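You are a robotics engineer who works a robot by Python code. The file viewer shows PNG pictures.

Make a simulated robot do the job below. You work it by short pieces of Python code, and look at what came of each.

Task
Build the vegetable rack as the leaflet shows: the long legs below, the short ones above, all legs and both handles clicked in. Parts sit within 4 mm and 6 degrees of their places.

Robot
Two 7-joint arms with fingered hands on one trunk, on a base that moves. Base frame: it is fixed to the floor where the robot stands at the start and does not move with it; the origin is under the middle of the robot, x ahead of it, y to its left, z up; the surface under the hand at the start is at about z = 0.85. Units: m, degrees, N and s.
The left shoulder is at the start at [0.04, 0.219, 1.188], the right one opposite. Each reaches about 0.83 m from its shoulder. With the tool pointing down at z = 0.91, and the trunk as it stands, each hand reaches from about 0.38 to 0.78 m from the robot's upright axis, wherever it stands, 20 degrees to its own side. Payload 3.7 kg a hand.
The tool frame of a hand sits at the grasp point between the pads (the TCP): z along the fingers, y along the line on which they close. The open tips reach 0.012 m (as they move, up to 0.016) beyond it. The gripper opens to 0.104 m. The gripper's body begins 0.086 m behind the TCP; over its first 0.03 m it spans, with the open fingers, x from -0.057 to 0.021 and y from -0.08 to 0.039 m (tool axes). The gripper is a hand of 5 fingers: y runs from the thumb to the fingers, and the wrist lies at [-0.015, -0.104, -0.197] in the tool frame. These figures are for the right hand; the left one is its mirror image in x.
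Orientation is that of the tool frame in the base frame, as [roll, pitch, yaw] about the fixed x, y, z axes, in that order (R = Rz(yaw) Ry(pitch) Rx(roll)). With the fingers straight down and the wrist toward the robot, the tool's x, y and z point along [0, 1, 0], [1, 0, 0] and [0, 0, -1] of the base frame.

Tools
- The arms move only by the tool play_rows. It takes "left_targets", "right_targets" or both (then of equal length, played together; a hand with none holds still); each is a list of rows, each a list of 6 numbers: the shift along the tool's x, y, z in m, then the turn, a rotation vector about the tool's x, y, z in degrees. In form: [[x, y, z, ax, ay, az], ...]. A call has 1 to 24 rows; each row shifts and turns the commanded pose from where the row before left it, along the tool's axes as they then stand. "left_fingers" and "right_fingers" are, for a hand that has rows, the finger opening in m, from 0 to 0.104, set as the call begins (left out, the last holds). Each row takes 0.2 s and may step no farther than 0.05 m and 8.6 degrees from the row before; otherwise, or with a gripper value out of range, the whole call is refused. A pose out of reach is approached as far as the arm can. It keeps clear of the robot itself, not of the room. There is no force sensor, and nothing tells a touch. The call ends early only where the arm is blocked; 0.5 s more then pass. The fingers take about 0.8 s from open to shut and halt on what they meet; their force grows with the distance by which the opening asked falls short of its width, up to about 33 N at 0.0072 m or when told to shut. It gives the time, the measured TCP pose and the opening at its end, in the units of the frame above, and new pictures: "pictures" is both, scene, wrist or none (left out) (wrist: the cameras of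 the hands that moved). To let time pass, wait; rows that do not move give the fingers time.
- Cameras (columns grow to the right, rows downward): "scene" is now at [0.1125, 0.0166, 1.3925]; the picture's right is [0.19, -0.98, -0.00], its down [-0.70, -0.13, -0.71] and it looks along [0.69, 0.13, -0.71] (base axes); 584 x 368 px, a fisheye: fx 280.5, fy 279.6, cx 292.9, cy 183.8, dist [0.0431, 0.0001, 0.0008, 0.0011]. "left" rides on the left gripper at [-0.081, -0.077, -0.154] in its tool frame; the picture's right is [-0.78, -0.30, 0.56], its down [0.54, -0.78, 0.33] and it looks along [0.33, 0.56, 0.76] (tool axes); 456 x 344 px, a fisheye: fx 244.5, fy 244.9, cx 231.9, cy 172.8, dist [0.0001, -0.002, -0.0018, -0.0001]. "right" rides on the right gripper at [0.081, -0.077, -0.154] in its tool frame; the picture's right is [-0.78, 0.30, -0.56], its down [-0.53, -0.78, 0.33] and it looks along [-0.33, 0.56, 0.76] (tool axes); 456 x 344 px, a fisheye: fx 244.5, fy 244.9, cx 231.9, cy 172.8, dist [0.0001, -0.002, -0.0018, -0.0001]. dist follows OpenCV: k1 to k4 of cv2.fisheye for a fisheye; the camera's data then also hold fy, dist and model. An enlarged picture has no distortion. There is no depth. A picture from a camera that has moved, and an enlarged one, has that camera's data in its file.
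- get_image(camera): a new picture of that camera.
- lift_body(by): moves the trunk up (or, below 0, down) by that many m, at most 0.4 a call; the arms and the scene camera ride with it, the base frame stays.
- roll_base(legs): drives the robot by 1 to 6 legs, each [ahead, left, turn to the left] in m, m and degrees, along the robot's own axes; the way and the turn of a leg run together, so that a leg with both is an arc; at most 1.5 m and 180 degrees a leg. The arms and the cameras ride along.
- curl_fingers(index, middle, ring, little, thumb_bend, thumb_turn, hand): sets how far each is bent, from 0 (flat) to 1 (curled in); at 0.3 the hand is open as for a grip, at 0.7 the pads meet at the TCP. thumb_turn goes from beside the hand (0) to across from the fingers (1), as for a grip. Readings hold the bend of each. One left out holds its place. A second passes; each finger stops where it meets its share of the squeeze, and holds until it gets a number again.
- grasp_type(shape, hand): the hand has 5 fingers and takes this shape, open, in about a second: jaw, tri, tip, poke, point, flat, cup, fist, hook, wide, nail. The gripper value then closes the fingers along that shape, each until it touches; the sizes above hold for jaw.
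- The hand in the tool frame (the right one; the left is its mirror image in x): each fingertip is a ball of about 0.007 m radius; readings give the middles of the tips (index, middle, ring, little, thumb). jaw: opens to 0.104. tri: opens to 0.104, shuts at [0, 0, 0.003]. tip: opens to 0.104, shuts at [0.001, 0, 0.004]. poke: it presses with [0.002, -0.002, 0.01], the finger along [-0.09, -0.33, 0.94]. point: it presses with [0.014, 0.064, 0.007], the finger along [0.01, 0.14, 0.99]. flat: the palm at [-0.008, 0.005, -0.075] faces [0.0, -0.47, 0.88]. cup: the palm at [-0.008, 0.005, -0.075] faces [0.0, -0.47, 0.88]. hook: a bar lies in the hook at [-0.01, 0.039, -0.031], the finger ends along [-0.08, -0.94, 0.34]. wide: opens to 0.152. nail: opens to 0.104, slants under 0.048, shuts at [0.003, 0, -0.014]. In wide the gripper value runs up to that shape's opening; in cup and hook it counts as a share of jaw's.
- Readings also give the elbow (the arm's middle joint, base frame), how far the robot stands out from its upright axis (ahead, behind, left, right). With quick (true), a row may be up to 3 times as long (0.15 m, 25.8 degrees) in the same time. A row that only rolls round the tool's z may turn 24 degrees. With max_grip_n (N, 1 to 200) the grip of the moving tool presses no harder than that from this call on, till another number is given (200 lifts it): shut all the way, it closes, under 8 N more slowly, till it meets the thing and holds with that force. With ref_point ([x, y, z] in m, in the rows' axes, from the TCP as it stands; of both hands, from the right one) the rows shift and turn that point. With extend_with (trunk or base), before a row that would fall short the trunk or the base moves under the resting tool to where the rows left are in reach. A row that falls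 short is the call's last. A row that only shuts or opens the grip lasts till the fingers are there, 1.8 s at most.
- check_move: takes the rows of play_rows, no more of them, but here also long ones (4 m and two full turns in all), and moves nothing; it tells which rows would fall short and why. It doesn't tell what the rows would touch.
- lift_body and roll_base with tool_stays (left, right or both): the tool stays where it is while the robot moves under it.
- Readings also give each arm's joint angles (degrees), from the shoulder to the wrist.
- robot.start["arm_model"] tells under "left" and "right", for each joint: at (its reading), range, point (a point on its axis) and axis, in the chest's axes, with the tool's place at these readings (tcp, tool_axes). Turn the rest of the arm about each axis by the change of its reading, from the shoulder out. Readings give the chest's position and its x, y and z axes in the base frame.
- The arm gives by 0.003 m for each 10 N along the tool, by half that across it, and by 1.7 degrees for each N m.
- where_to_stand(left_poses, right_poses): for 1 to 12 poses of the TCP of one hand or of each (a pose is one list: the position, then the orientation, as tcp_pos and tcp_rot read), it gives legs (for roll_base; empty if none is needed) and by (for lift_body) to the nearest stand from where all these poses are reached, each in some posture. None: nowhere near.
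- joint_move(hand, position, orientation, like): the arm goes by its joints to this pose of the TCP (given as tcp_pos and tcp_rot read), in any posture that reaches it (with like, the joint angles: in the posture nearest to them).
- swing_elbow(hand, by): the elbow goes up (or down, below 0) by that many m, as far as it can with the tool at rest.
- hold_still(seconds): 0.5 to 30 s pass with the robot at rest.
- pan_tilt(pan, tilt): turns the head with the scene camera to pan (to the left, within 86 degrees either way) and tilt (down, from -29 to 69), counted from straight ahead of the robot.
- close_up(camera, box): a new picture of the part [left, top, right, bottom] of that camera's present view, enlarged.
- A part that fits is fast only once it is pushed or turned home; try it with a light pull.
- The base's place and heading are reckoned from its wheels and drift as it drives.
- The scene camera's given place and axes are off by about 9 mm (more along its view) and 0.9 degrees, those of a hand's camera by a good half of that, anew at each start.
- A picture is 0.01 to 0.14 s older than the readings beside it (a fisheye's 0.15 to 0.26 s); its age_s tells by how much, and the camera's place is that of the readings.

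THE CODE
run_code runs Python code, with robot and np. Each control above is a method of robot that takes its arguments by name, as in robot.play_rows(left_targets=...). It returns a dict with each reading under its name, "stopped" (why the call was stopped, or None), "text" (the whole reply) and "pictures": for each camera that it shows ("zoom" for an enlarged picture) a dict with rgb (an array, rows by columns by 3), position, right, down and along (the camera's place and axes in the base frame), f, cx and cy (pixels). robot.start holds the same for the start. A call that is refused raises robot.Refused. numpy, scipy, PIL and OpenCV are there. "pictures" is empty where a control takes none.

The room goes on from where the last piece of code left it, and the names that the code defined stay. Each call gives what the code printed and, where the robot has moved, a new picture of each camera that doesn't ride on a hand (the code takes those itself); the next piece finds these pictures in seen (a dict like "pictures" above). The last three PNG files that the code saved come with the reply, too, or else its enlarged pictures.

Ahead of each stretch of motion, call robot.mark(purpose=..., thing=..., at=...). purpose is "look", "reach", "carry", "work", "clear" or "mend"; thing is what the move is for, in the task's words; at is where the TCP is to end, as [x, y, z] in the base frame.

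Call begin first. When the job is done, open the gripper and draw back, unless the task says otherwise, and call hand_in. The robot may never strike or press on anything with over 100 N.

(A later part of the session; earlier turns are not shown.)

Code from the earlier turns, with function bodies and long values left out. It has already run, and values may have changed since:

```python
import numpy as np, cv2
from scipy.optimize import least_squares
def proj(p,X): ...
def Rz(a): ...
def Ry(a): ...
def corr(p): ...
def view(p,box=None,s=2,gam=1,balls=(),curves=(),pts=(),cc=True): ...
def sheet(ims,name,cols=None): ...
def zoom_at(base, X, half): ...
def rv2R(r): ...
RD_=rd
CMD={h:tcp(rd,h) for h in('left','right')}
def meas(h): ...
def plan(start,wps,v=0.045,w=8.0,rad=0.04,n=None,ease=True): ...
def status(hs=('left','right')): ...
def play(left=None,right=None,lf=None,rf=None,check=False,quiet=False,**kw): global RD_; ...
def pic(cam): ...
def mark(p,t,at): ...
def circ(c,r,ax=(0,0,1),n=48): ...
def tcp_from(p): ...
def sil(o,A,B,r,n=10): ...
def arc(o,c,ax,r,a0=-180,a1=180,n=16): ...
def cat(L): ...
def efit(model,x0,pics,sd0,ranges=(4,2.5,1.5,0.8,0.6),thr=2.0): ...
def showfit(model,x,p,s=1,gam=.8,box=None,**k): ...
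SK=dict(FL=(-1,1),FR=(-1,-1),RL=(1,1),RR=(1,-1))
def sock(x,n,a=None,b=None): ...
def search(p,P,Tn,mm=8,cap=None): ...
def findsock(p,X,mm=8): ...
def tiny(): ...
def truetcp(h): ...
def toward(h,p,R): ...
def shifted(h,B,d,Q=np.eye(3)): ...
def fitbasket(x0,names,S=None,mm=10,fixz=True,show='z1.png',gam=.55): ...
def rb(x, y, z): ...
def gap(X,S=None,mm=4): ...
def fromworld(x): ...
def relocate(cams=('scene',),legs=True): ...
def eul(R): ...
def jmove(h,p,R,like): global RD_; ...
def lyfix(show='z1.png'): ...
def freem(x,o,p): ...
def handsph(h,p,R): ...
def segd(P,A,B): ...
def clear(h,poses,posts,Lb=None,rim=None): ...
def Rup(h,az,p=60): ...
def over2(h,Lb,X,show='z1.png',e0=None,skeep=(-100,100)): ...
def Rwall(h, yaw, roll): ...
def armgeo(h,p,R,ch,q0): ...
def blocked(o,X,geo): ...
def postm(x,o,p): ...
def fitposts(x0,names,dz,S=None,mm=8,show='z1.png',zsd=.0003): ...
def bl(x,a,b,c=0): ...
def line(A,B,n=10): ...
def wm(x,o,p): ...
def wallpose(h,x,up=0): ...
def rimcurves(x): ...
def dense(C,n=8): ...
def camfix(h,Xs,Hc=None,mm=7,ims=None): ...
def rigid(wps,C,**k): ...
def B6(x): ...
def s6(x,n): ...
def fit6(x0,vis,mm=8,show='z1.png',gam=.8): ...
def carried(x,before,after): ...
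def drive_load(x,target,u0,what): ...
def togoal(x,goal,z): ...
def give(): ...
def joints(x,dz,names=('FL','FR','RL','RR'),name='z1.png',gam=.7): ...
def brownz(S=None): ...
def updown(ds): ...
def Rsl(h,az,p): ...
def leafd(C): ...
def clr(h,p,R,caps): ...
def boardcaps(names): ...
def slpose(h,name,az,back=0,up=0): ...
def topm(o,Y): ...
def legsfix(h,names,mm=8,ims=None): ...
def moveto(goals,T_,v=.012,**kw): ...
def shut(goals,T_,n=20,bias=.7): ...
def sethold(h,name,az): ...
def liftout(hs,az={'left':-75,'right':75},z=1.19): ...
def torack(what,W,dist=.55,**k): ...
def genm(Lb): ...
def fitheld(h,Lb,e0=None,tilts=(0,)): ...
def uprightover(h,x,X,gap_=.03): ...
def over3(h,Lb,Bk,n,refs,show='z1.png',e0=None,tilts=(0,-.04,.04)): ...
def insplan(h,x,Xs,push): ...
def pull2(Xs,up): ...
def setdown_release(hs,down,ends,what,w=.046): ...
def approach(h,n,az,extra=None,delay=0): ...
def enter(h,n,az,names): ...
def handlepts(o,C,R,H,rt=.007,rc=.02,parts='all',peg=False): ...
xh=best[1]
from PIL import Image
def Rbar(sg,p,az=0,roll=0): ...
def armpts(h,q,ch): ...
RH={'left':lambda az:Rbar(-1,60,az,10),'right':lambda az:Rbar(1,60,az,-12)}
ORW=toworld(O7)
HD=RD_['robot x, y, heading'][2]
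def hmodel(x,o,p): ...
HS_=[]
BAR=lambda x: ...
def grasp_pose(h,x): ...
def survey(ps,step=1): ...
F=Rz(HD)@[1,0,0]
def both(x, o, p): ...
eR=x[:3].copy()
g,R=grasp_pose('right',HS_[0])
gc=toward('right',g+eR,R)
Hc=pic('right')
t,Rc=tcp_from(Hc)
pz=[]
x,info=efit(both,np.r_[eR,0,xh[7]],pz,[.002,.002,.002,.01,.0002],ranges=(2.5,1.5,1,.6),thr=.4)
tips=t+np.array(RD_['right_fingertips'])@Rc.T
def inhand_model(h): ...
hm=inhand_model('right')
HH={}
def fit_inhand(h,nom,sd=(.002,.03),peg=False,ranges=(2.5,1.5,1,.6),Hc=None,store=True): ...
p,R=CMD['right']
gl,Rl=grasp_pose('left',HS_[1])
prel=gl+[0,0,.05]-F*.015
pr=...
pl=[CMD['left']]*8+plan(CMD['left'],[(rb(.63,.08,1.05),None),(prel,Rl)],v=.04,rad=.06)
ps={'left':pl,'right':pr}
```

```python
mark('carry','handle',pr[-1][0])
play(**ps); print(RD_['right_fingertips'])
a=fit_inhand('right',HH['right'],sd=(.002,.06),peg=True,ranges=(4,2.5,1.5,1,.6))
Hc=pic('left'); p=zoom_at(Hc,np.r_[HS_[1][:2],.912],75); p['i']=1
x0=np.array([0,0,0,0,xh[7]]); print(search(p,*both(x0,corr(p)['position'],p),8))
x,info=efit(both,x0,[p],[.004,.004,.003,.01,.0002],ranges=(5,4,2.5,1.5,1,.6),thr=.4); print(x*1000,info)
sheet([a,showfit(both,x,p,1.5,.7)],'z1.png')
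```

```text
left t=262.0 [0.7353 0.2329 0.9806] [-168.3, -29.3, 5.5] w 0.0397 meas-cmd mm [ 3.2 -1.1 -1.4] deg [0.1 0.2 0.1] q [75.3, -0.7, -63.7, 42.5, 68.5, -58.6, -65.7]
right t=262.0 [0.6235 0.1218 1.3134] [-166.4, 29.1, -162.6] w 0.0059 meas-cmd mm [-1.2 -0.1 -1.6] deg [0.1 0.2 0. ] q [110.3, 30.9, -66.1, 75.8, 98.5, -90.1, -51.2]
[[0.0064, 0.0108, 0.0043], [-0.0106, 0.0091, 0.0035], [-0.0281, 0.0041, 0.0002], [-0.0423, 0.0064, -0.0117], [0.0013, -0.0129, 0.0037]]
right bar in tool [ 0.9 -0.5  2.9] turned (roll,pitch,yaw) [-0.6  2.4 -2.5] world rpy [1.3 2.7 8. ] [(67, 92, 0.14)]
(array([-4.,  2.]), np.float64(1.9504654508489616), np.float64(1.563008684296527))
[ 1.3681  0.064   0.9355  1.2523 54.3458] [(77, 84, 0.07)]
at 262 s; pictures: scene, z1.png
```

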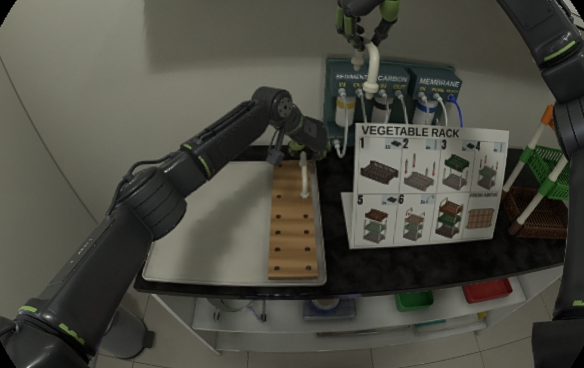

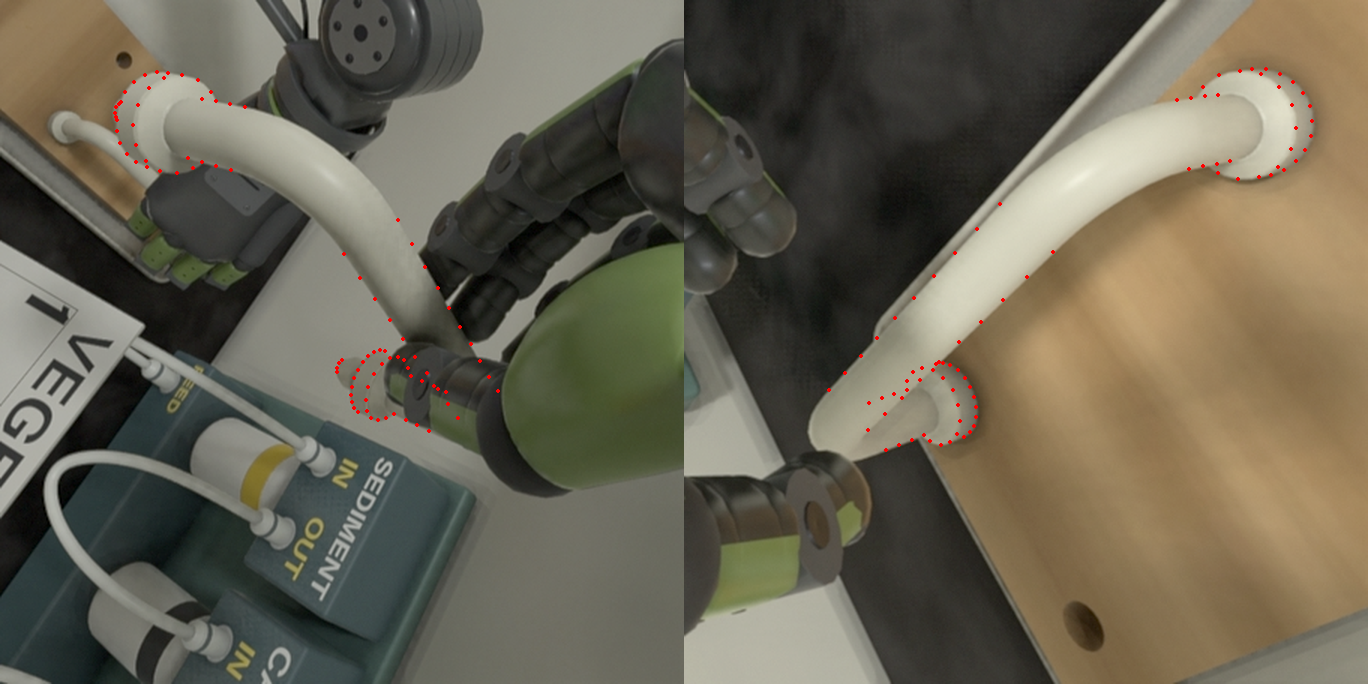

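```python
eL=x[:3].copy(); g,R=grasp_pose('left',HS_[1]); gc=toward('left',g+eL+[0,0,.0004],R)
mark('reach','handle',g)
play(left=plan(CMD['left'],[(gc[0]+[0,0,.02],gc[1]),gc],v=.018,rad=.01))
Hc=pic('left'); t,Rc=tcp_from(Hc)
p=zoom_at(Hc,np.r_[HS_[1][:2],.912],90); p['i']=1
x,info=efit(both,np.r_[eL,0,xh[7]],[p],[.002,.002,.002,.01,.0002],ranges=(2.5,1.5,1,.6),thr=.4); print(x*1000,info)
bt=Rc.T@(BAR(HS_[1])+x[:3]-t); print('bar middle in tool',bt*1000,RD_['left_fingertips'])
tips=t+np.array(RD_['left_fingertips'])@Rc.T
a=view(p,None,1.5,.7,pts=both(x,corr(Hc)['position'],p)[0],balls=[(a,.007) for a in tips])
sheet([a,fit_inhand('right',HH['right'],peg=True)],'z1.png')
```

```text
left t=264.0 [0.7482 0.2381 0.9328] [-168.8, -29.8, 5.8] w 0.0397 meas-cmd mm [ 1.8  1.  -1.7] deg [-0.1  0.   0.3] q [74.8, -4.6, -70.3, 29.8, 78.2, -50.1, -74.9]
[ 1.3002 -1.3592  1.6323  0.9919 54.1584] [(75, 84, 0.07)]
bar middle in tool [-0.7286  1.0009  1.9581] [[-0.0048, 0.0263, 0.0038], [0.011, 0.0272, 0.004], [0.027, 0.0277, 0.0005], [0.0432, 0.0296, -0.0125], [-0.0005, -0.028, 0.0026]]
right bar in tool [ 1.  -0.6  2.7] turned (roll,pitch,yaw) [ 0.1 -0.  -0.2] world rpy [1.6 2.4 7.8] [(68, 92, 0.17)]
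at 264 s; pictures: scene, z1.png
```

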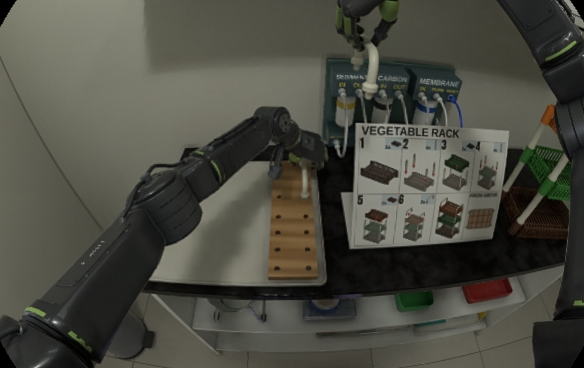

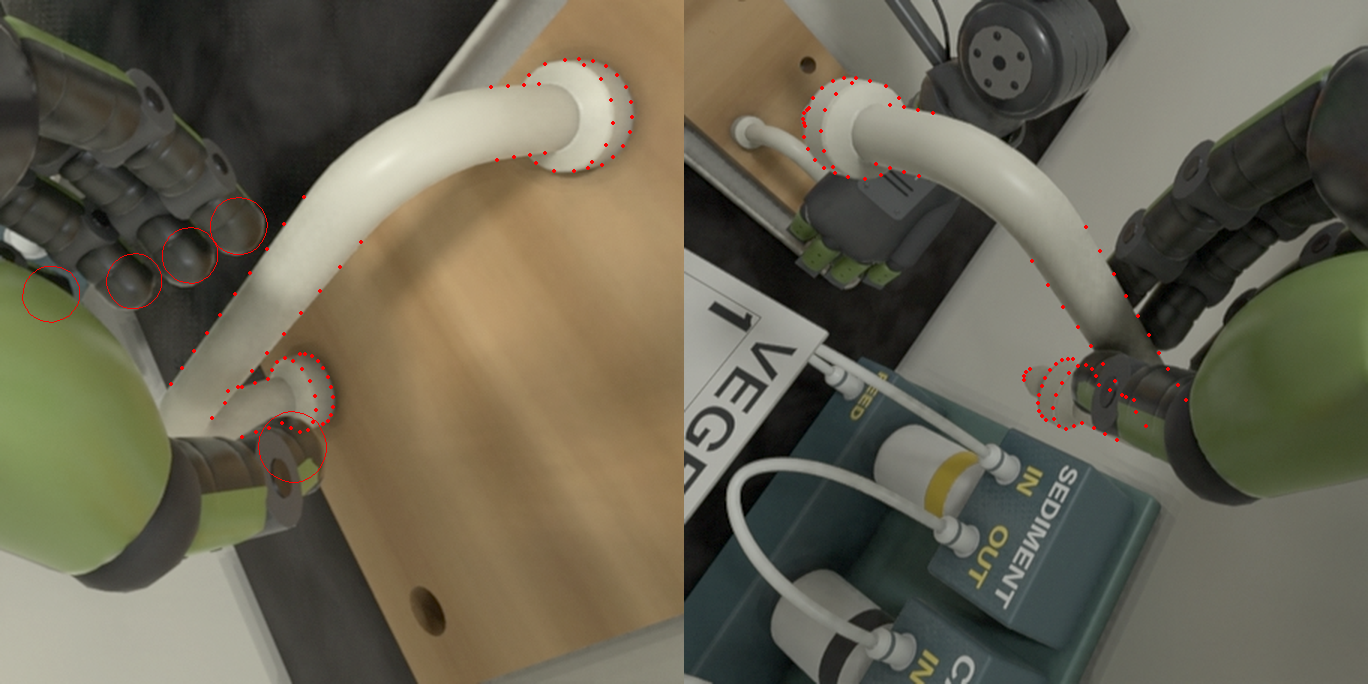

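```python
p,R=CMD['left']; p=p+R@[0,.0013,0]
play(left=[(p,R)]*6,lf=0.0,max_grip_n=9); ft=np.array(RD_['left_fingertips']); print(ft)
assert ft[0,1]-ft[4,1]>.021 and ft[1,1]-ft[4,1]>.02
fit_inhand('left',(np.array([-.0008,-.0005,.0022]),R.T@Rz(np.degrees(HS_[1][2]))))
pl=plan((p,R),[(p+[0,0,.035],None,.012),(p+[0,0,.1]-F*.02,None),(rb(.58,.11,1.2),None),(rb(.55,.13,1.315),RH['left'](HD))],v=.042,rad=.04)
survey({'left':pl})
mark('carry','handle',pl[-1][0])
play(left=pl); print(RD_['left_fingertips'])
sheet([fit_inhand('left',HH['left'],sd=(.002,.06),peg=True,ranges=(4,2.5,1.5,1,.6)),fit_inhand('right',HH['right'],peg=True)],'z1.png')
```

```text
left t=265.6 [0.7484 0.2354 0.933 ] [-169.0, -29.7, 5.9] w 0.0096 meas-cmd mm [ 1.7 -0.4 -1.3] deg [-0.3  0.1  0.3] q [75.7, -4.7, -73.9, 29.3, 81.8, -48.9, -74.9]
[[-0.0061  0.0096  0.0033]
 [ 0.0108  0.0055  0.0052]
 [ 0.0277  0.0093  0.0002]
 [ 0.0431  0.0059 -0.0118]
 [ 0.0002 -0.0181  0.0038]]
left bar in tool [-0.1 -0.2  3.2] turned (roll,pitch,yaw) [ 0.2 -0.2 -0.1] world rpy [ 0.  -0.1 11.5] [(51, 84, 0.2)]
0 hands 0.155 leaflet 0.082 0.198 [(0.0, 19), (0.0, 33)]
1 hands 0.147 leaflet 0.078 0.198 [(0.0, 20), (0.0, 33)]
2 hands 0.138 leaflet 0.073 0.198 [(0.0, 21), (0.0, 33)]
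3 hands 0.124 leaflet 0.066 0.198 [(0.0, 22), (0.0, 33)]
4 hands 0.101 leaflet 0.056 0.198 [(0.0, 26), (0.0, 33)]
5 hands 0.097 leaflet 0.068 0.198 [(0.0, 31), (0.0, 33)]
6 hands 0.111 leaflet 0.092 0.198 [(0.0, 37), (0.0, 33)]
7 hands 0.124 leaflet 0.119 0.198 [(0.0, 43), (0.0, 33)]
8 hands 0.131 leaflet 0.152 0.198 [(0.0, 47), (0.0, 33)]
9 hands 0.126 leaflet 0.188 0.198 [(0.0, 45), (0.0, 33)]
10 hands 0.128 leaflet 0.224 0.198 [(0.0, 43), (0.0, 33)]
11 hands 0.130 leaflet 0.256 0.198 [(0.0, 40), (0.0, 33)]
12 hands 0.135 leaflet 0.287 0.198 [(0.0, 37), (0.0, 33)]
13 hands 0.139 leaflet 0.313 0.198 [(0.0, 35), (0.0, 33)]
14 hands 0.140 leaflet 0.323 0.198 [(0.0, 34), (0.0, 33)]
left t=269.6 [0.5761 0.3764 1.3165] [-168.5, -29.4, 5.1] w 0.0051 meas-cmd mm [-0.8 -1.1  1.5] deg [-0.   0.1  0.2] q [110.8, 31.7, -67.1, 75.3, 100.4, -88.2, -51.8]
[[-0.0054, 0.0089, 0.0047], [0.0114, 0.0073, 0.0046], [0.0285, 0.0019, -0.0002], [0.0427, 0.0045, -0.0115], [0.0011, -0.014, 0.0034]]
left bar in tool [-0.4 -5.  -0.9] turned (roll,pitch,yaw) [-2.1  0.2 -1.4] world rpy [-1.8  0.3  9.5] [(53, 92, 0.17)]
right bar in tool [ 0.8 -0.3  3.2] turned (roll,pitch,yaw) [-0.7  0.3  0.6] world rpy [0.7 2.6 8.6] [(75, 92, 0.15)]
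at 270 s; pictures: scene, z1.png
```

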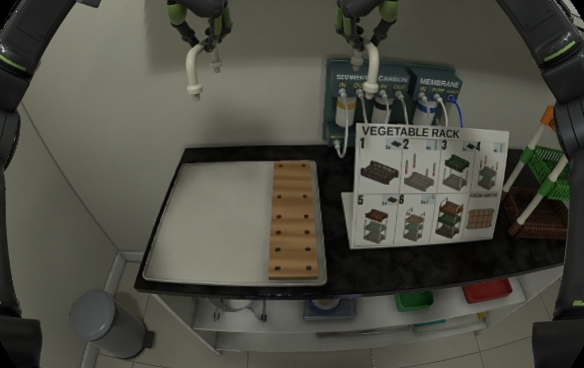

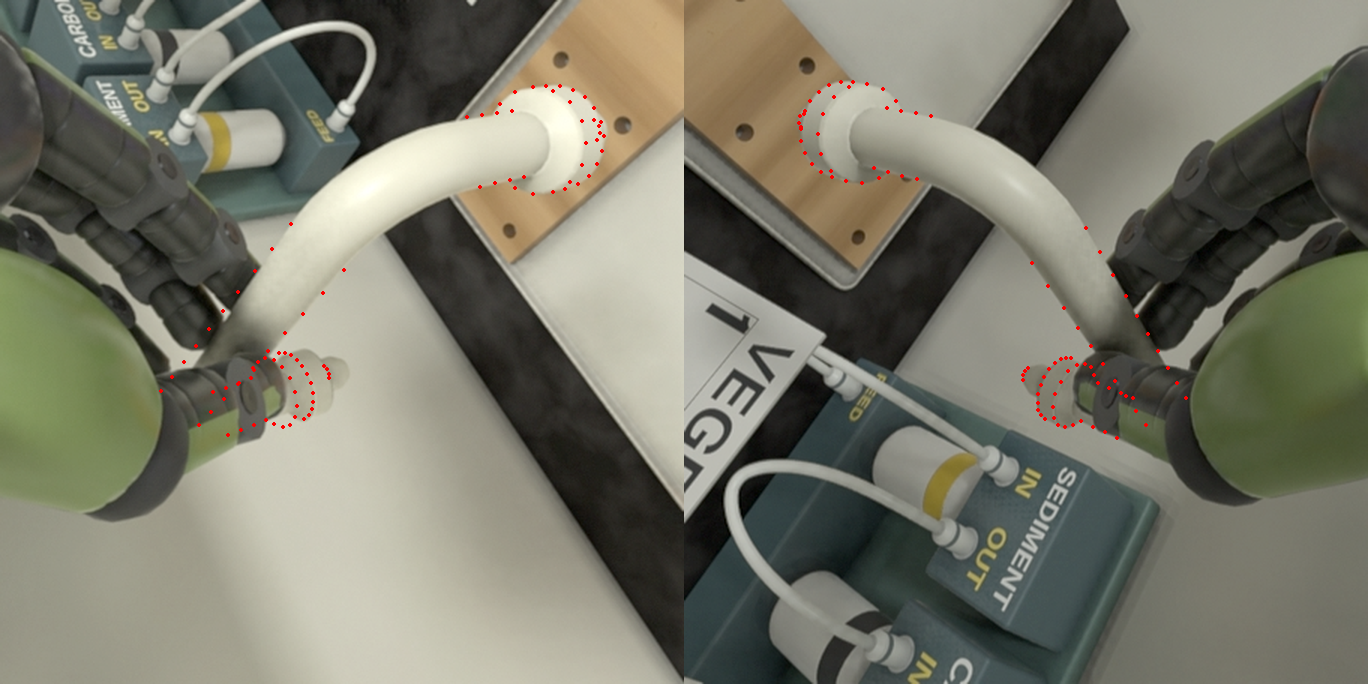

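```python
HH['left']=(HH['right'][0]*[-1,1,1],CMD['left'][1].T@Rz(HD+2)@Ry(3))
r=torack('handles',ORW,dist=.55); HD=RD_['robot x, y, heading'][2]
S=relocate(legs=False); O8=fitbasket(fromworld(ORW),['FL','FR','RL','RR'],S=S,fixz=False,show='z1.png'); status(CMD)
print(RD_['left_fingertips'],RD_['right_fingertips'])
```

```text
legs [[ 0.041 -0.718 -8.384]] odo [0.1784, -0.5497, 3.3] chest [0.1869, -0.5514, 1.2311] [0.9985, 0.055, -0.0031] t 274.0
scene leaflet matches [(265, 3.5), (189, 2.6)]
station 13 [-0.0055  0.0105] -1.7460059157987289 rms 0.39
FL 1.89 0.98 | FR 1.99 0.85 | RL 1.71 0.99 | RR 0.85 0.74 | px [ 0.6 -0.4  0.2  0.7 -0.7 -0.4 -0.3  0. ]
basket [ 0.7275 -0.5375  1.2071  0.044 ] yaw 2.52 uv [ 0.6012 -0.6613  1.2071] [(60, 60, 0.09), (58, 60, 0.09), (56, 60, 0.09), (31, 60, 0.15)]
left t=274.0 [ 0.7254 -0.3916  1.3175] [-168.5, -29.4, -2.7] w 0.0045 meas-cmd mm [-0.9 -0.9  1.5] deg [-0.   0.1  0.2] q [110.7, 31.7, -67.1, 75.3, 100.4, -88.2, -51.8]
right t=274.0 [ 0.7382 -0.6489  1.3147] [-166.1, 29.4, -170.2] w 0.0065 meas-cmd mm [-0.4  1.8 -0.6] deg [ 0.  -0.2  0.1] q [110.5, 31.1, -66.6, 76.1, 98.6, -89.5, -51.2]
[[-0.0046, 0.0083, 0.0051], [0.0107, 0.0075, 0.0043], [0.0285, 0.0019, -0.0002], [0.0427, 0.0045, -0.0115], [0.0011, -0.014, 0.0034]] [[0.0064, 0.0108, 0.0043], [-0.0114, 0.009, 0.0035], [-0.0281, 0.0041, 0.0002], [-0.0423, 0.0064, -0.0117], [-0.0005, -0.0128, 0.0031]]
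at 274 s; pictures: scene, z1.png
```

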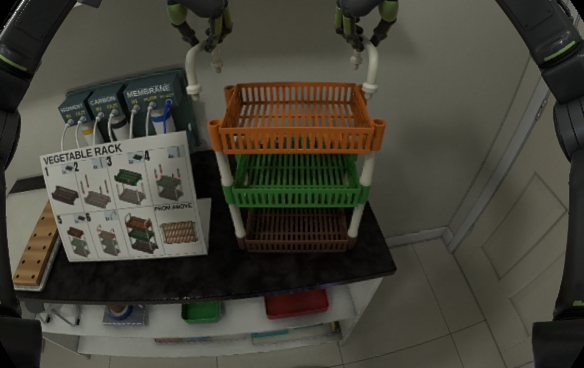

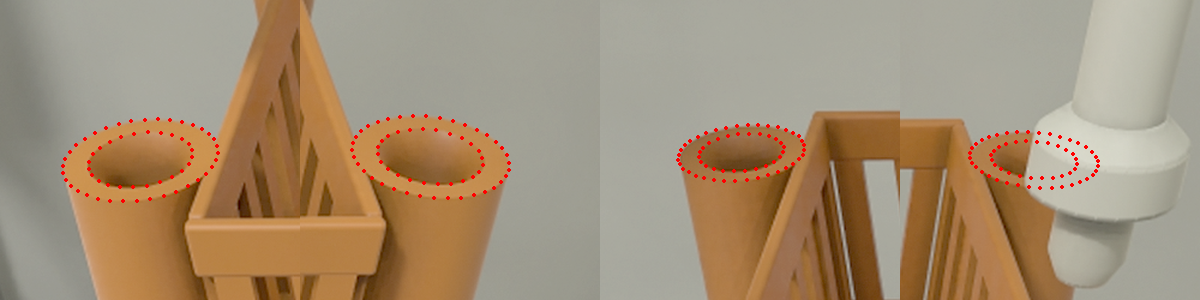

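```python
SN={'left':('FL','RL'),'right':('FR','RR')}
ims=[]; EH={}; HP={}
for h in('left','right'):
    Hc=pic(h); t,Rc=tcp_from(Hc); B,Q=t+Rc@HH[h][0],Rc@HH[h][1]
    ims.append(view(Hc,None,1.6,.7,curves=[circ(sock(O8,n),.0125) for n in SK],pts=handlepts(corr(Hc)['position'],B-Q[:,2]*xh[7],Q,xh[7],rc=.025,peg=True)[0]))
sheet(ims,'z1.png')
ims=[]
for h in('left','right'):
    t,Rc=truetcp(h); B,Q=t+Rc@HH[h][0],Rc@HH[h][1]; p=zoom_at(S,B-Q[:,2]*.045,36)
    ims.append(view(p,None,1.2,.7,pts=handlepts(corr(p)['position'],B-Q[:,2]*xh[7],Q,xh[7],rc=.025,peg=True)[0]))
sheet(ims,'z2.png')
```

```text
at 274 s; pictures: z1.png, z2.png
```

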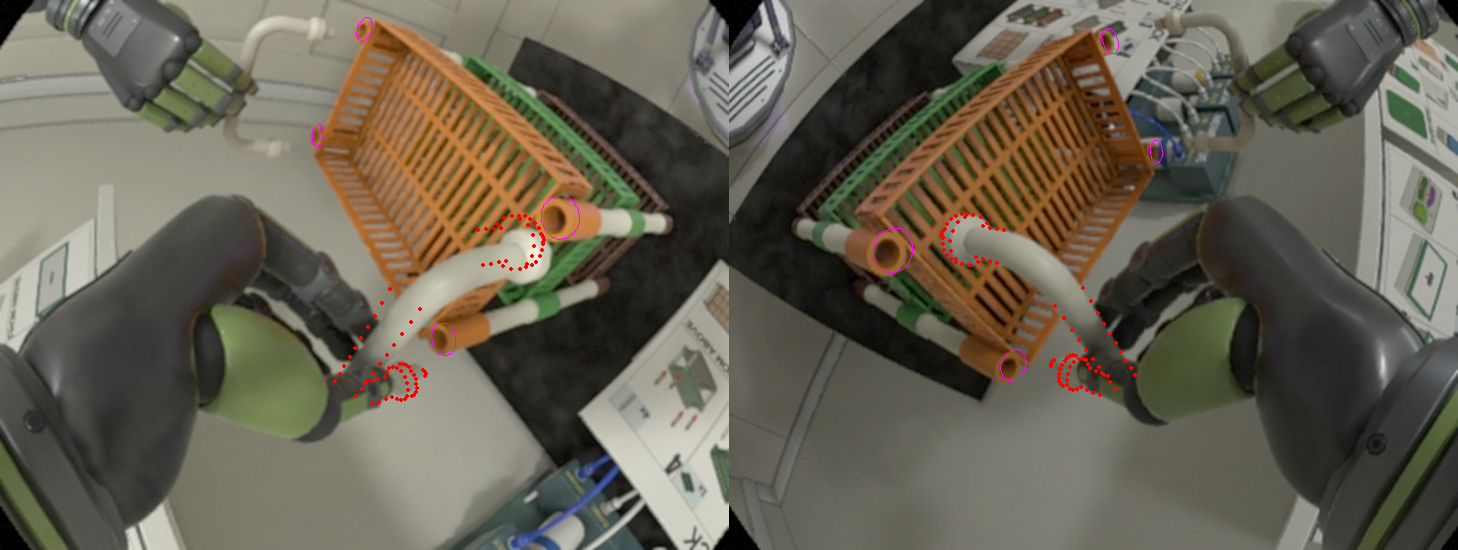

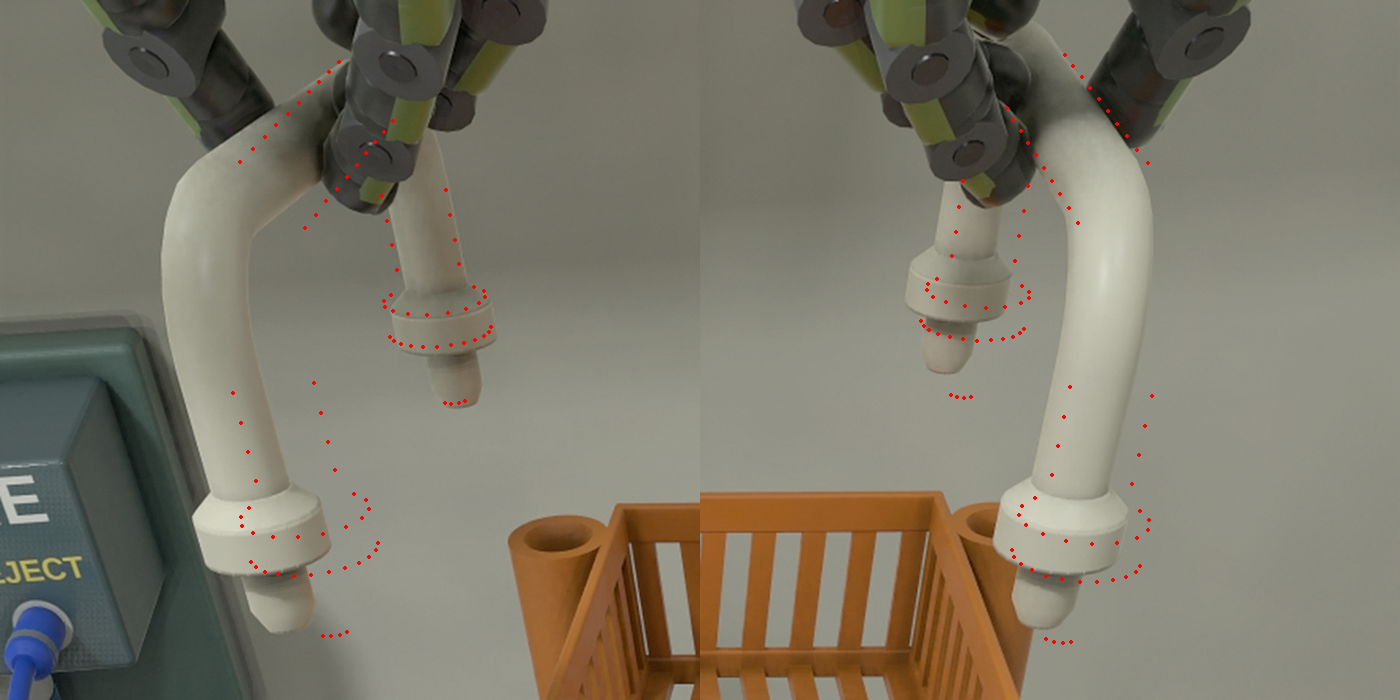

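```python
OTH={'left':'right','right':'left'}
def camfix6(Hc,O,names,mm=7):
    """correct a hand camera's pose on the sockets; returns (dt, Q) in the world"""
    ob=[];ps=[]
    for n in names:
        X=sock(O,n); D=np.linalg.norm(X-np.array(Hc['position'])); p=zoom_at(Hc,X,max(20,int(6/D))); p['X']=X; q,a,b=findsock(p,X,mm); ob.append((corr(p),q,X,a)); ps.append(p)
    o=corr(Hc)['position']; T=lambda e,X:o+(X-o-e[:3])@rv2R(e[3:])
    s=least_squares(lambda e:np.r_[np.concatenate([(proj(c,T(e,X))[0]-q)/1.5*(a>1.1) for c,q,X,a in ob]),e[:3]/.004,e[3:]/.006],np.zeros(6),x_scale=.01,loss='soft_l1'); e=s.x
    print(Hc['cam'],'cam err mm',(e[:3]*1000).round(1),'deg',np.degrees(e[3:]).round(2),'px',(s.fun[:-6]*1.5).round(1),[a for *_,a in ob])
    return o,e
def fixed(p,oe):
    """picture dict whose corr() is the corrected camera"""
    o,e=oe; Q=rv2R(e[3:]); q=dict(p); q['position']=o+e[:3]+Q@(np.array(p['position'])-o)
    for k in('right','down','along'): q[k]=Q@np.array(p[k])
    return q
def footpts(o,B,ez,peg=True,post=True):
    L=[arc(o,B,ez,.0116,-85,85,14),sil(o,B+.0015*ez,B+.0055*ez,.0116,3)]
    if post: L+=[sil(o,B+.017*ez,B+.028*ez,.007,4)]
    if peg: L+=[arc(o,B-.0155*ez,ez,.003,-50,50,4)]
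    return cat(L)
def hpose(x,nom): return nom[0]+x[:3],rv2R(x[3:6])@nom[1]
def feet(B,Q): return [B-Q[:,2]*xh[7]+s*.065*Q[:,0] for s in(-1,1)]
def fmodel(x,o,p):
    B,Q=hpose(x,p['nom']); return footpts(o,feet(B,Q)[p['k']],Q[:,2],p['peg'])
def fithandle(h,nom,S,HC,OE,mm=10,peg=True,own=(0,),other=(0,1),sd=(.004,.06)):
    ps=[];ob=[]
    for base,oe,ks in((S,None,(0,1)),(HC[h],OE[h],own),(HC[OTH[h]],OE[OTH[h]],other)):
        for k in ks:
            X=feet(*nom)[k]; D=np.linalg.norm(X-np.array(base['position'])); p=zoom_at(base,X,max(16,int(7.5/D)))
            if oe: p=fixed(p,oe)
            p['nom']=nom; p['k']=k; p['peg']=peg and base is not HC[h]; c=corr(p)
            s,a,b=search(p,*fmodel(np.zeros(6),c['position'],p),mm); ps.append(p); ob.append((c,proj(c,X)[0]+s,k,a))
    sd=np.array([sd[0]]*3+[sd[1]]*3)
    s=least_squares(lambda x:np.r_[np.concatenate([(proj(c,feet(*hpose(x,nom))[k])[0]-q)/2 for c,q,k,a in ob]),x/sd],np.zeros(6),x_scale=.01,loss='soft_l1')
    print('px',(s.fun[:-6]*2).round(1),[round(float(a),1) for *_,a in ob])
    x,info=efit(fmodel,s.x,ps,sd,ranges=(1.5,1,.6),thr=.4); B,Q=hpose(x,nom); Qo=Rz(np.degrees(O8[3]))
    print(h,'rpy rel. basket',np.round(eul(Qo.T@Q),1),'feet - sockets mm',[((f-sock(O8,n))@Qo*1000).round(1).tolist() for f,n in zip(feet(B,Q),SN[h])],info)
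    return (B,Q),[showfit(fmodel,x,p,1,.7).resize((290,290),Image.LANCZOS) for p in ps]
HC={h:pic(h) for h in SN}; OE={h:camfix6(HC[h],O8,list(SK)) for h in SN}; HP={}
for i,h in enumerate(SN):
    t,Rc=tcp_from(fixed(HC[h],OE[h])); nom=(t+Rc@HH[h][0],Rc@HH[h][1])
    if h=='left': nom=(nom[0]+[0,.003,0],Rz(-4)@nom[1])
    HP[h],ims=fithandle(h,nom,S,HC,OE); sheet(ims,'z%d.png'%(i+1))
```

```text
left cam err mm [-3.9  0.4 -0. ] deg [0.08 0.03 0.17] px [-0.1 -0.3  0.2  0.   0.2  0.4 -0.2 -0.1] [np.float64(1.4), np.float64(1.96), np.float64(1.46), np.float64(1.83)]
right cam err mm [0.9 4.  0.9] deg [ 0.05 -0.05  0.15] px [-0.3 -0.1  0.4 -0.1  0.3 -0.1 -0.3  0.2] [np.float64(2.04), np.float64(1.56), np.float64(1.86), np.float64(1.78)]
px [-1.5  3.3 -0.5  0.8 -1.1 -0.9  0.8 -0.   0.8  1.5] [1.9, 1.6, 2.0, 1.9, 1.8]
left rpy rel. basket [ 0.2  4.1 -1.8] feet - sockets mm [[-0.3, 21.9, 57.2], [-0.3, 17.8, 48.0]] [(26, 32, 0.18), (22, 32, 0.21), (20, 28, 0.16), (32, 32, 0.15), (22, 32, 0.21)]
px [-1.4 -0.3 -0.3  0.7 -2.7 -0.4 -1.9  0.8 -0.7 -0.1] [1.5, 1.3, 2.2, 1.5, 1.5]
right rpy rel. basket [ 1.3  1.4 -1.6] feet - sockets mm [[4.9, 21.8, 53.1], [5.2, 18.2, 49.9]] [(29, 32, 0.19), (19, 32, 0.18), (28, 28, 0.14), (30, 32, 0.11), (26, 32, 0.09)]
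at 274 s; pictures: z1.png, z2.png
```

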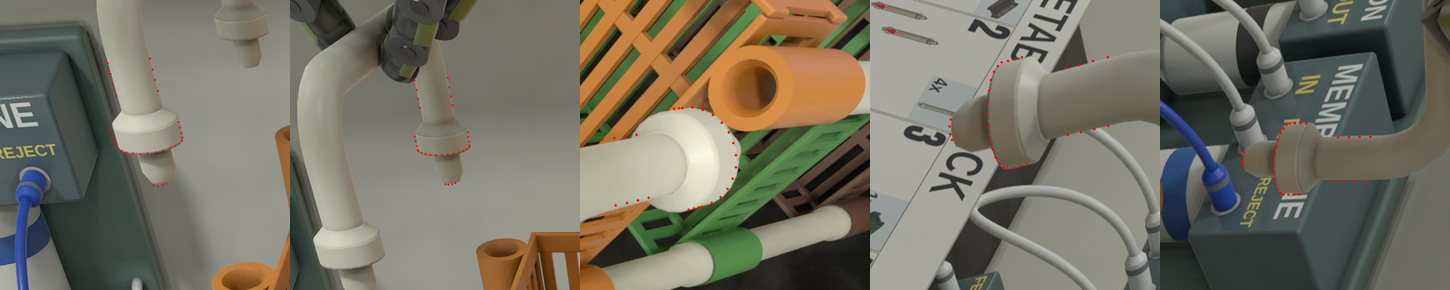

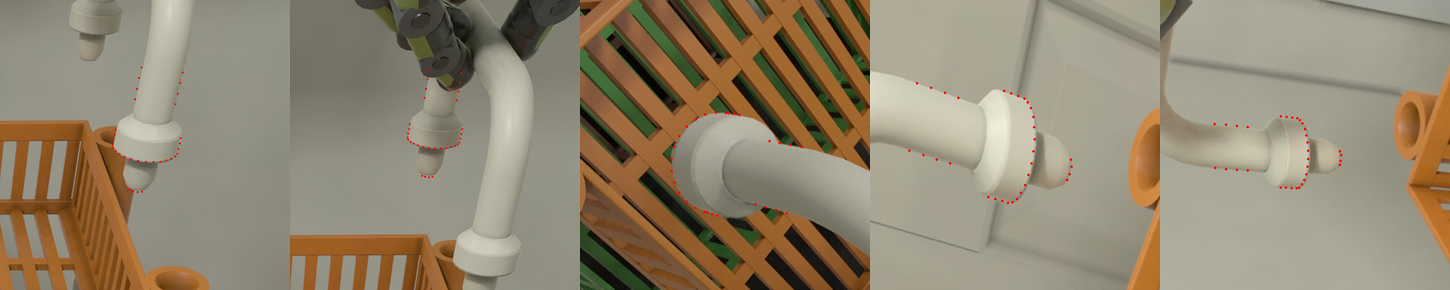

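```python
def seat(h,dz=0): return (sock(O8,SN[h][0])+sock(O8,SN[h][1]))/2+[0,0,xh[7]+dz],Rz(np.degrees(O8[3]))
def cmd_for(h,dz):
    B,Q=HP[h]; T_,Qo=seat(h,dz); return shifted(h,B,T_-B,Qo@Q.T)
ps={}
for h in SN:
    c=cmd_for(h,.022); ps[h]=plan(CMD[h],[(c[0]+[0,0,.012],c[1]),c],v=.012,rad=.008)
mark('carry','handles',cmd_for('right',0)[0])
play(**ps)
def measure(dz,peg=True,mm=5,own=(0,),other=(0,1),names=None,hs=('left','right')):
    global S,HC,OE
    S=pic('scene'); HC={h:pic(h) for h in SN}; OE={h:camfix6(HC[h],O8,names[h] if names else list(SK)) for h in SN}
    for i,h in enumerate(hs):
        HP[h],ims=fithandle(h,seat(h,dz),S,HC,OE,mm=mm,peg=peg,own=own,other=other); sheet(ims,'z%d.png'%(i+1))
measure(.022,mm=7)
```

```text
left t=275.4 [ 0.7225 -0.4112  1.2869] [-168.4, -33.4, -1.2] w 0.0046 meas-cmd mm [-1.1 -1.   1.2] deg [ 0.   0.2 -0. ] q [107.2, 34.3, -68.0, 86.4, 95.1, -81.7, -44.9]
right t=275.4 [ 0.7316 -0.669   1.285 ] [-164.6, 30.6, -167.8] w 0.0064 meas-cmd mm [-1.4  0.6 -0.9] deg [ 0.2 -0.2  0.1] q [106.6, 36.6, -66.1, 84.1, 97.7, -87.7, -52.3]
left cam err mm [-3.   2.7 -1.3] deg [-0.06  0.02  0.07] px [ 0.  -0.   0.1 -0.1  0.1 -0.  -0.3  0.2] [np.float64(1.05), np.float64(1.89), np.float64(1.33), np.float64(1.83)]
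right cam err mm [0.3 5.9 0.3] deg [-0.07 -0.02  0.15] px [-0.6  0.   0.7 -0.2  0.6 -0.5 -0.8  0.6] [np.float64(1.91), np.float64(1.27), np.float64(1.78), np.float64(1.33)]
px [-16.8   0.8  -3.5  -1.2  -1.   -1.5  -0.4  -0.2  -1.8   8.7] [1.9, 1.4, 1.9, 1.7, 1.7]
left rpy rel. basket [-1.1  0.3 -1.7] feet - sockets mm [[-0.5, 2.1, 22.9], [-0.2, -1.8, 22.4]] [(16, 32, 0.24), (27, 32, 0.14), (27, 28, 0.1), (29, 32, 0.14), (18, 32, 0.3)]
px [-15.2  -0.9  -3.    1.1  -1.7   1.   -0.5   0.3  -1.4  -5.1] [1.8, 1.3, 2.3, 1.8, 1.6]
right rpy rel. basket [-0.3  0.2 -0.1] feet - sockets mm [[-0.3, 0.2, 22.4], [0.1, -0.1, 21.9]] [(13, 32, 0.24), (13, 32, 0.3), (27, 28, 0.12), (30, 32, 0.15), (30, 32, 0.11)]
at 275 s; pictures: scene, z1.png, z2.png
```

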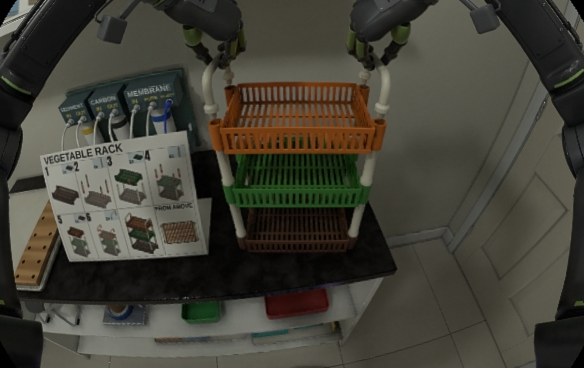

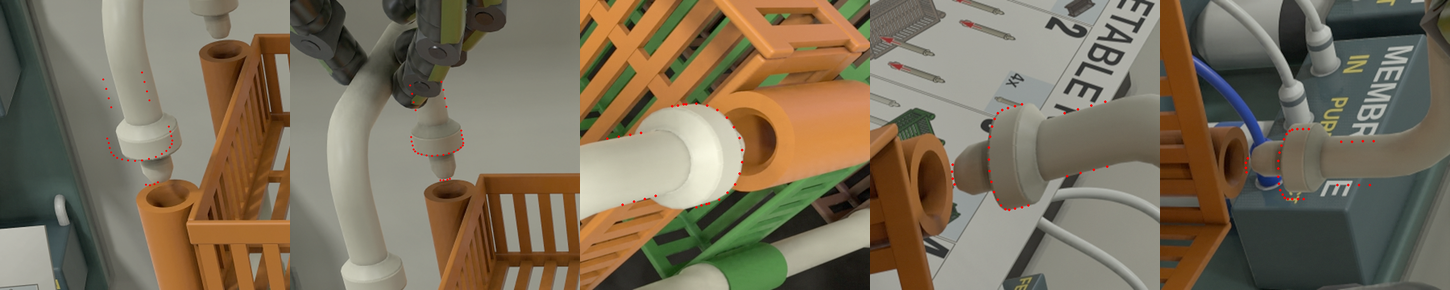

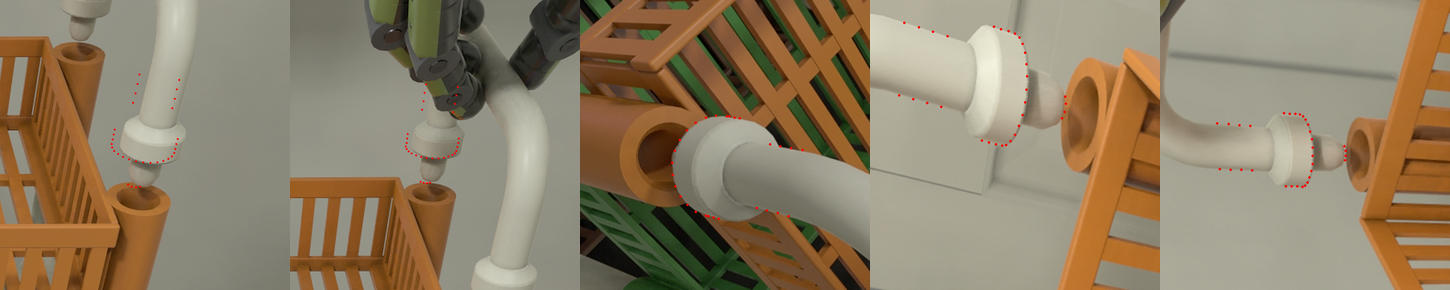

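```python
O9=fitbasket(O8,list(SK),S=S,fixz=False,show='z3.png'); print((O9-O8)*1000)
O8=O9; measure(.022,mm=7)
```

```text
FL 1.77 0.84 | FR 1.91 0.86 | RL 1.79 0.95 | RR 1.82 0.96 | px [-0.   0.  -0.3 -0.1 -0.   0.4  0.4 -0.3]
basket [ 0.7279 -0.5404  1.207   0.0408] yaw 2.34 uv [ 0.601  -0.6643  1.207 ] [(57, 60, 0.08), (55, 60, 0.07), (55, 60, 0.06), (55, 60, 0.06)]
[ 0.413  -2.9074 -0.0301 -3.222 ]
left cam err mm [-2.5 -0.5 -0.7] deg [ 0.06  0.03 -0.01] px [ 0.  -0.   0.2 -0.3 -0.1 -0.1 -0.1  0.6] [np.float64(1.03), np.float64(1.94), np.float64(1.42), np.float64(1.87)]
right cam err mm [0.1 3.2 0.2] deg [-0.03 -0.01 -0.03] px [-0.3 -0.2  0.3 -0.1  0.2  0.2 -0.2  0.1] [np.float64(1.9), np.float64(1.29), np.float64(1.78), np.float64(1.41)]
px [-2.5 -0.4  0.2  0.7 -0.9 -0.3 -1.8 -0.   0.8  0.1] [1.9, 1.4, 2.0, 1.7, 1.6]
left rpy rel. basket [-1.2  0.5  0. ] feet - sockets mm [[-0.8, 1.4, 23.1], [-0.4, 1.5, 22.0]] [(28, 32, 0.11), (24, 32, 0.11), (26, 28, 0.12), (31, 32, 0.17), (29, 32, 0.19)]
px [-0.4  0.4  1.1  0.2  0.  -0.  -0.2 -0.6 -0.1  2.1] [1.8, 1.4, 2.2, 1.8, 1.6]
right rpy rel. basket [-0.   0.2  0.3] feet - sockets mm [[-0.5, 0.1, 22.6], [-0.1, 0.7, 22.1]] [(29, 32, 0.16), (27, 32, 0.14), (28, 28, 0.12), (31, 32, 0.15), (24, 32, 0.3)]
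at 275 s; pictures: z3.png, z1.png, z2.png
```

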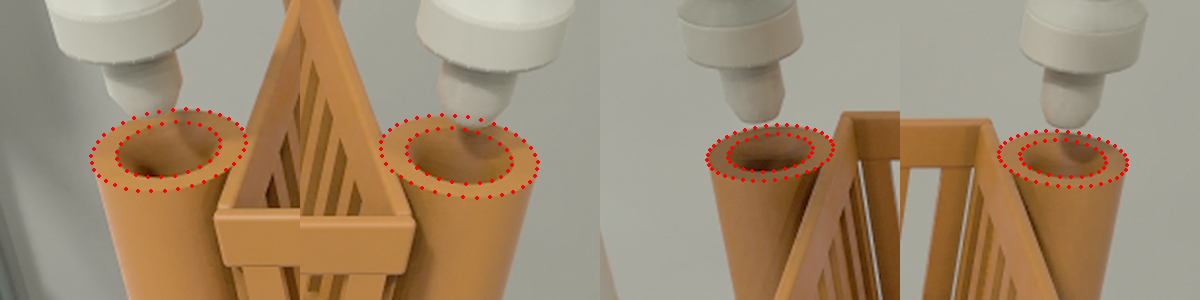

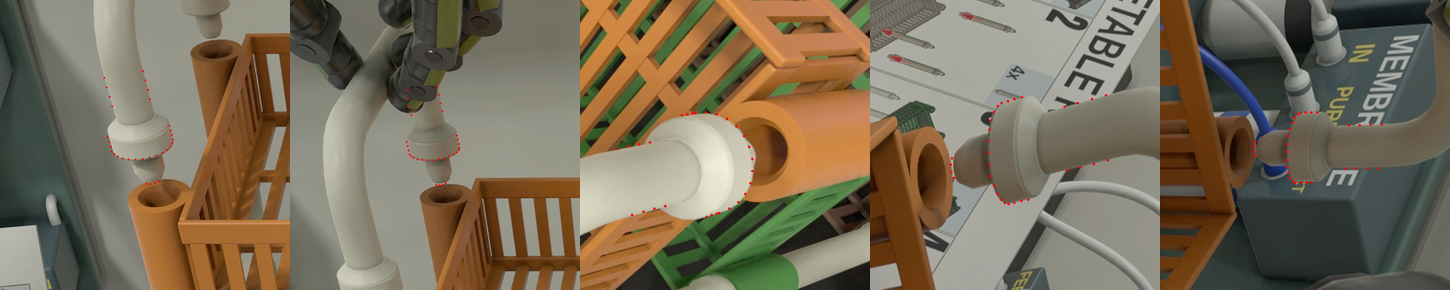

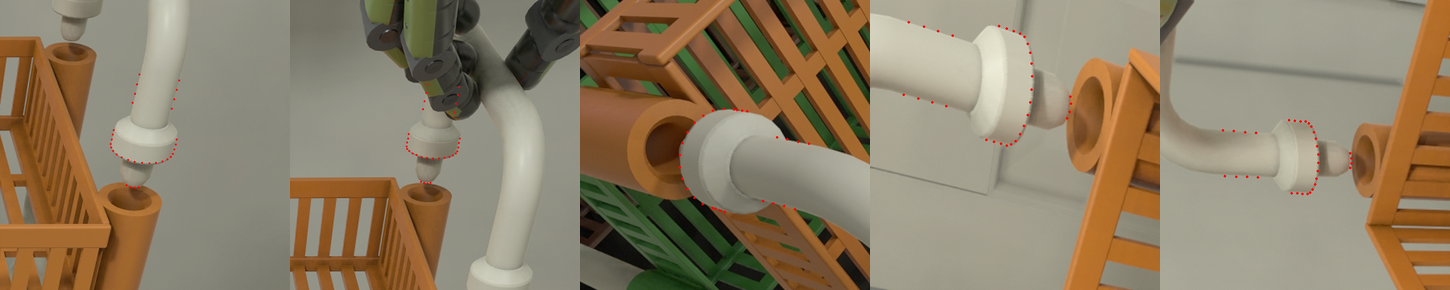

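```python
e0={h:meas(h)[0]-CMD[h][0] for h in SN}; ps={}; C0={h:cmd_for(h,0) for h in SN}
for h in SN: ps[h]=[(C0[h][0]+[0,0,d],C0[h][1]) for d in(.018,.012,.007,.003,0,-.002,-.003)]
mark('work','handles',C0['right'][0])
play(**ps); give(); print(RD_['left_fingertips'],RD_['right_fingertips'])
def gaps(dz=0,name='z1.png'):
    global S
    S=pic('scene'); sheet([gap(sock(O8,n)+[0,0,dz],S,mm=5).resize((320,384)) for n in('FL','RL','FR','RR')],name)
def sideview(name='z2.png',dz=0):
    ims=[]
    for h in SN:
        Hc=pic(OTH[h]); ims.append(view(zoom_at(Hc,seat(h,dz-.04)[0],55),None,1.6,.7))
    sheet(ims,name)
gaps(); sideview()
```

```text
left t=277.0 [ 0.7213 -0.4142  1.2644] [-167.1, -33.8, -1.8] w 0.0046 meas-cmd mm [-2.5 -1.3  4.3] deg [-0.1  0.1  0.1] q [104.9, 35.0, -68.9, 89.8, 92.5, -79.7, -43.7]
right t=277.0 [ 0.7316 -0.6702  1.2633] [-164.6, 31.1, -168.1] w 0.006 meas-cmd mm [-1.5 -0.2  2.8] deg [ 0.3 -0.5  0.1] q [103.8, 38.3, -66.3, 88.0, 95.8, -85.2, -50.9]
give {'left': [-1.5, -0.4, 3.1], 'right': [-0.1, -0.8, 3.6]}
[[-0.0046, 0.0082, 0.0043], [0.0107, 0.0075, 0.0043], [0.0285, 0.0019, -0.0002], [0.0427, 0.0045, -0.0115], [0.0011, -0.014, 0.0034]] [[0.0057, 0.01, 0.0038], [-0.0114, 0.009, 0.0035], [-0.0281, 0.0041, 0.0002], [-0.0423, 0.0064, -0.0117], [-0.0001, -0.0138, 0.0032]]
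gap mm 0.47 [-0.37  0.21 -0.34  0.68] [(41, 52, 0.05)]
gap mm -0.06 [-0.11  0.4  -0.3   0.33] [(39, 52, 0.09)]
gap mm 0.41 [-0.12 -0.12  0.46  0.3 ] [(39, 52, 0.04)]
gap mm -0.11 [-0.09  0.31  0.62  0.2 ] [(42, 52, 0.06)]
at 277 s; pictures: scene, z1.png, z2.png
```

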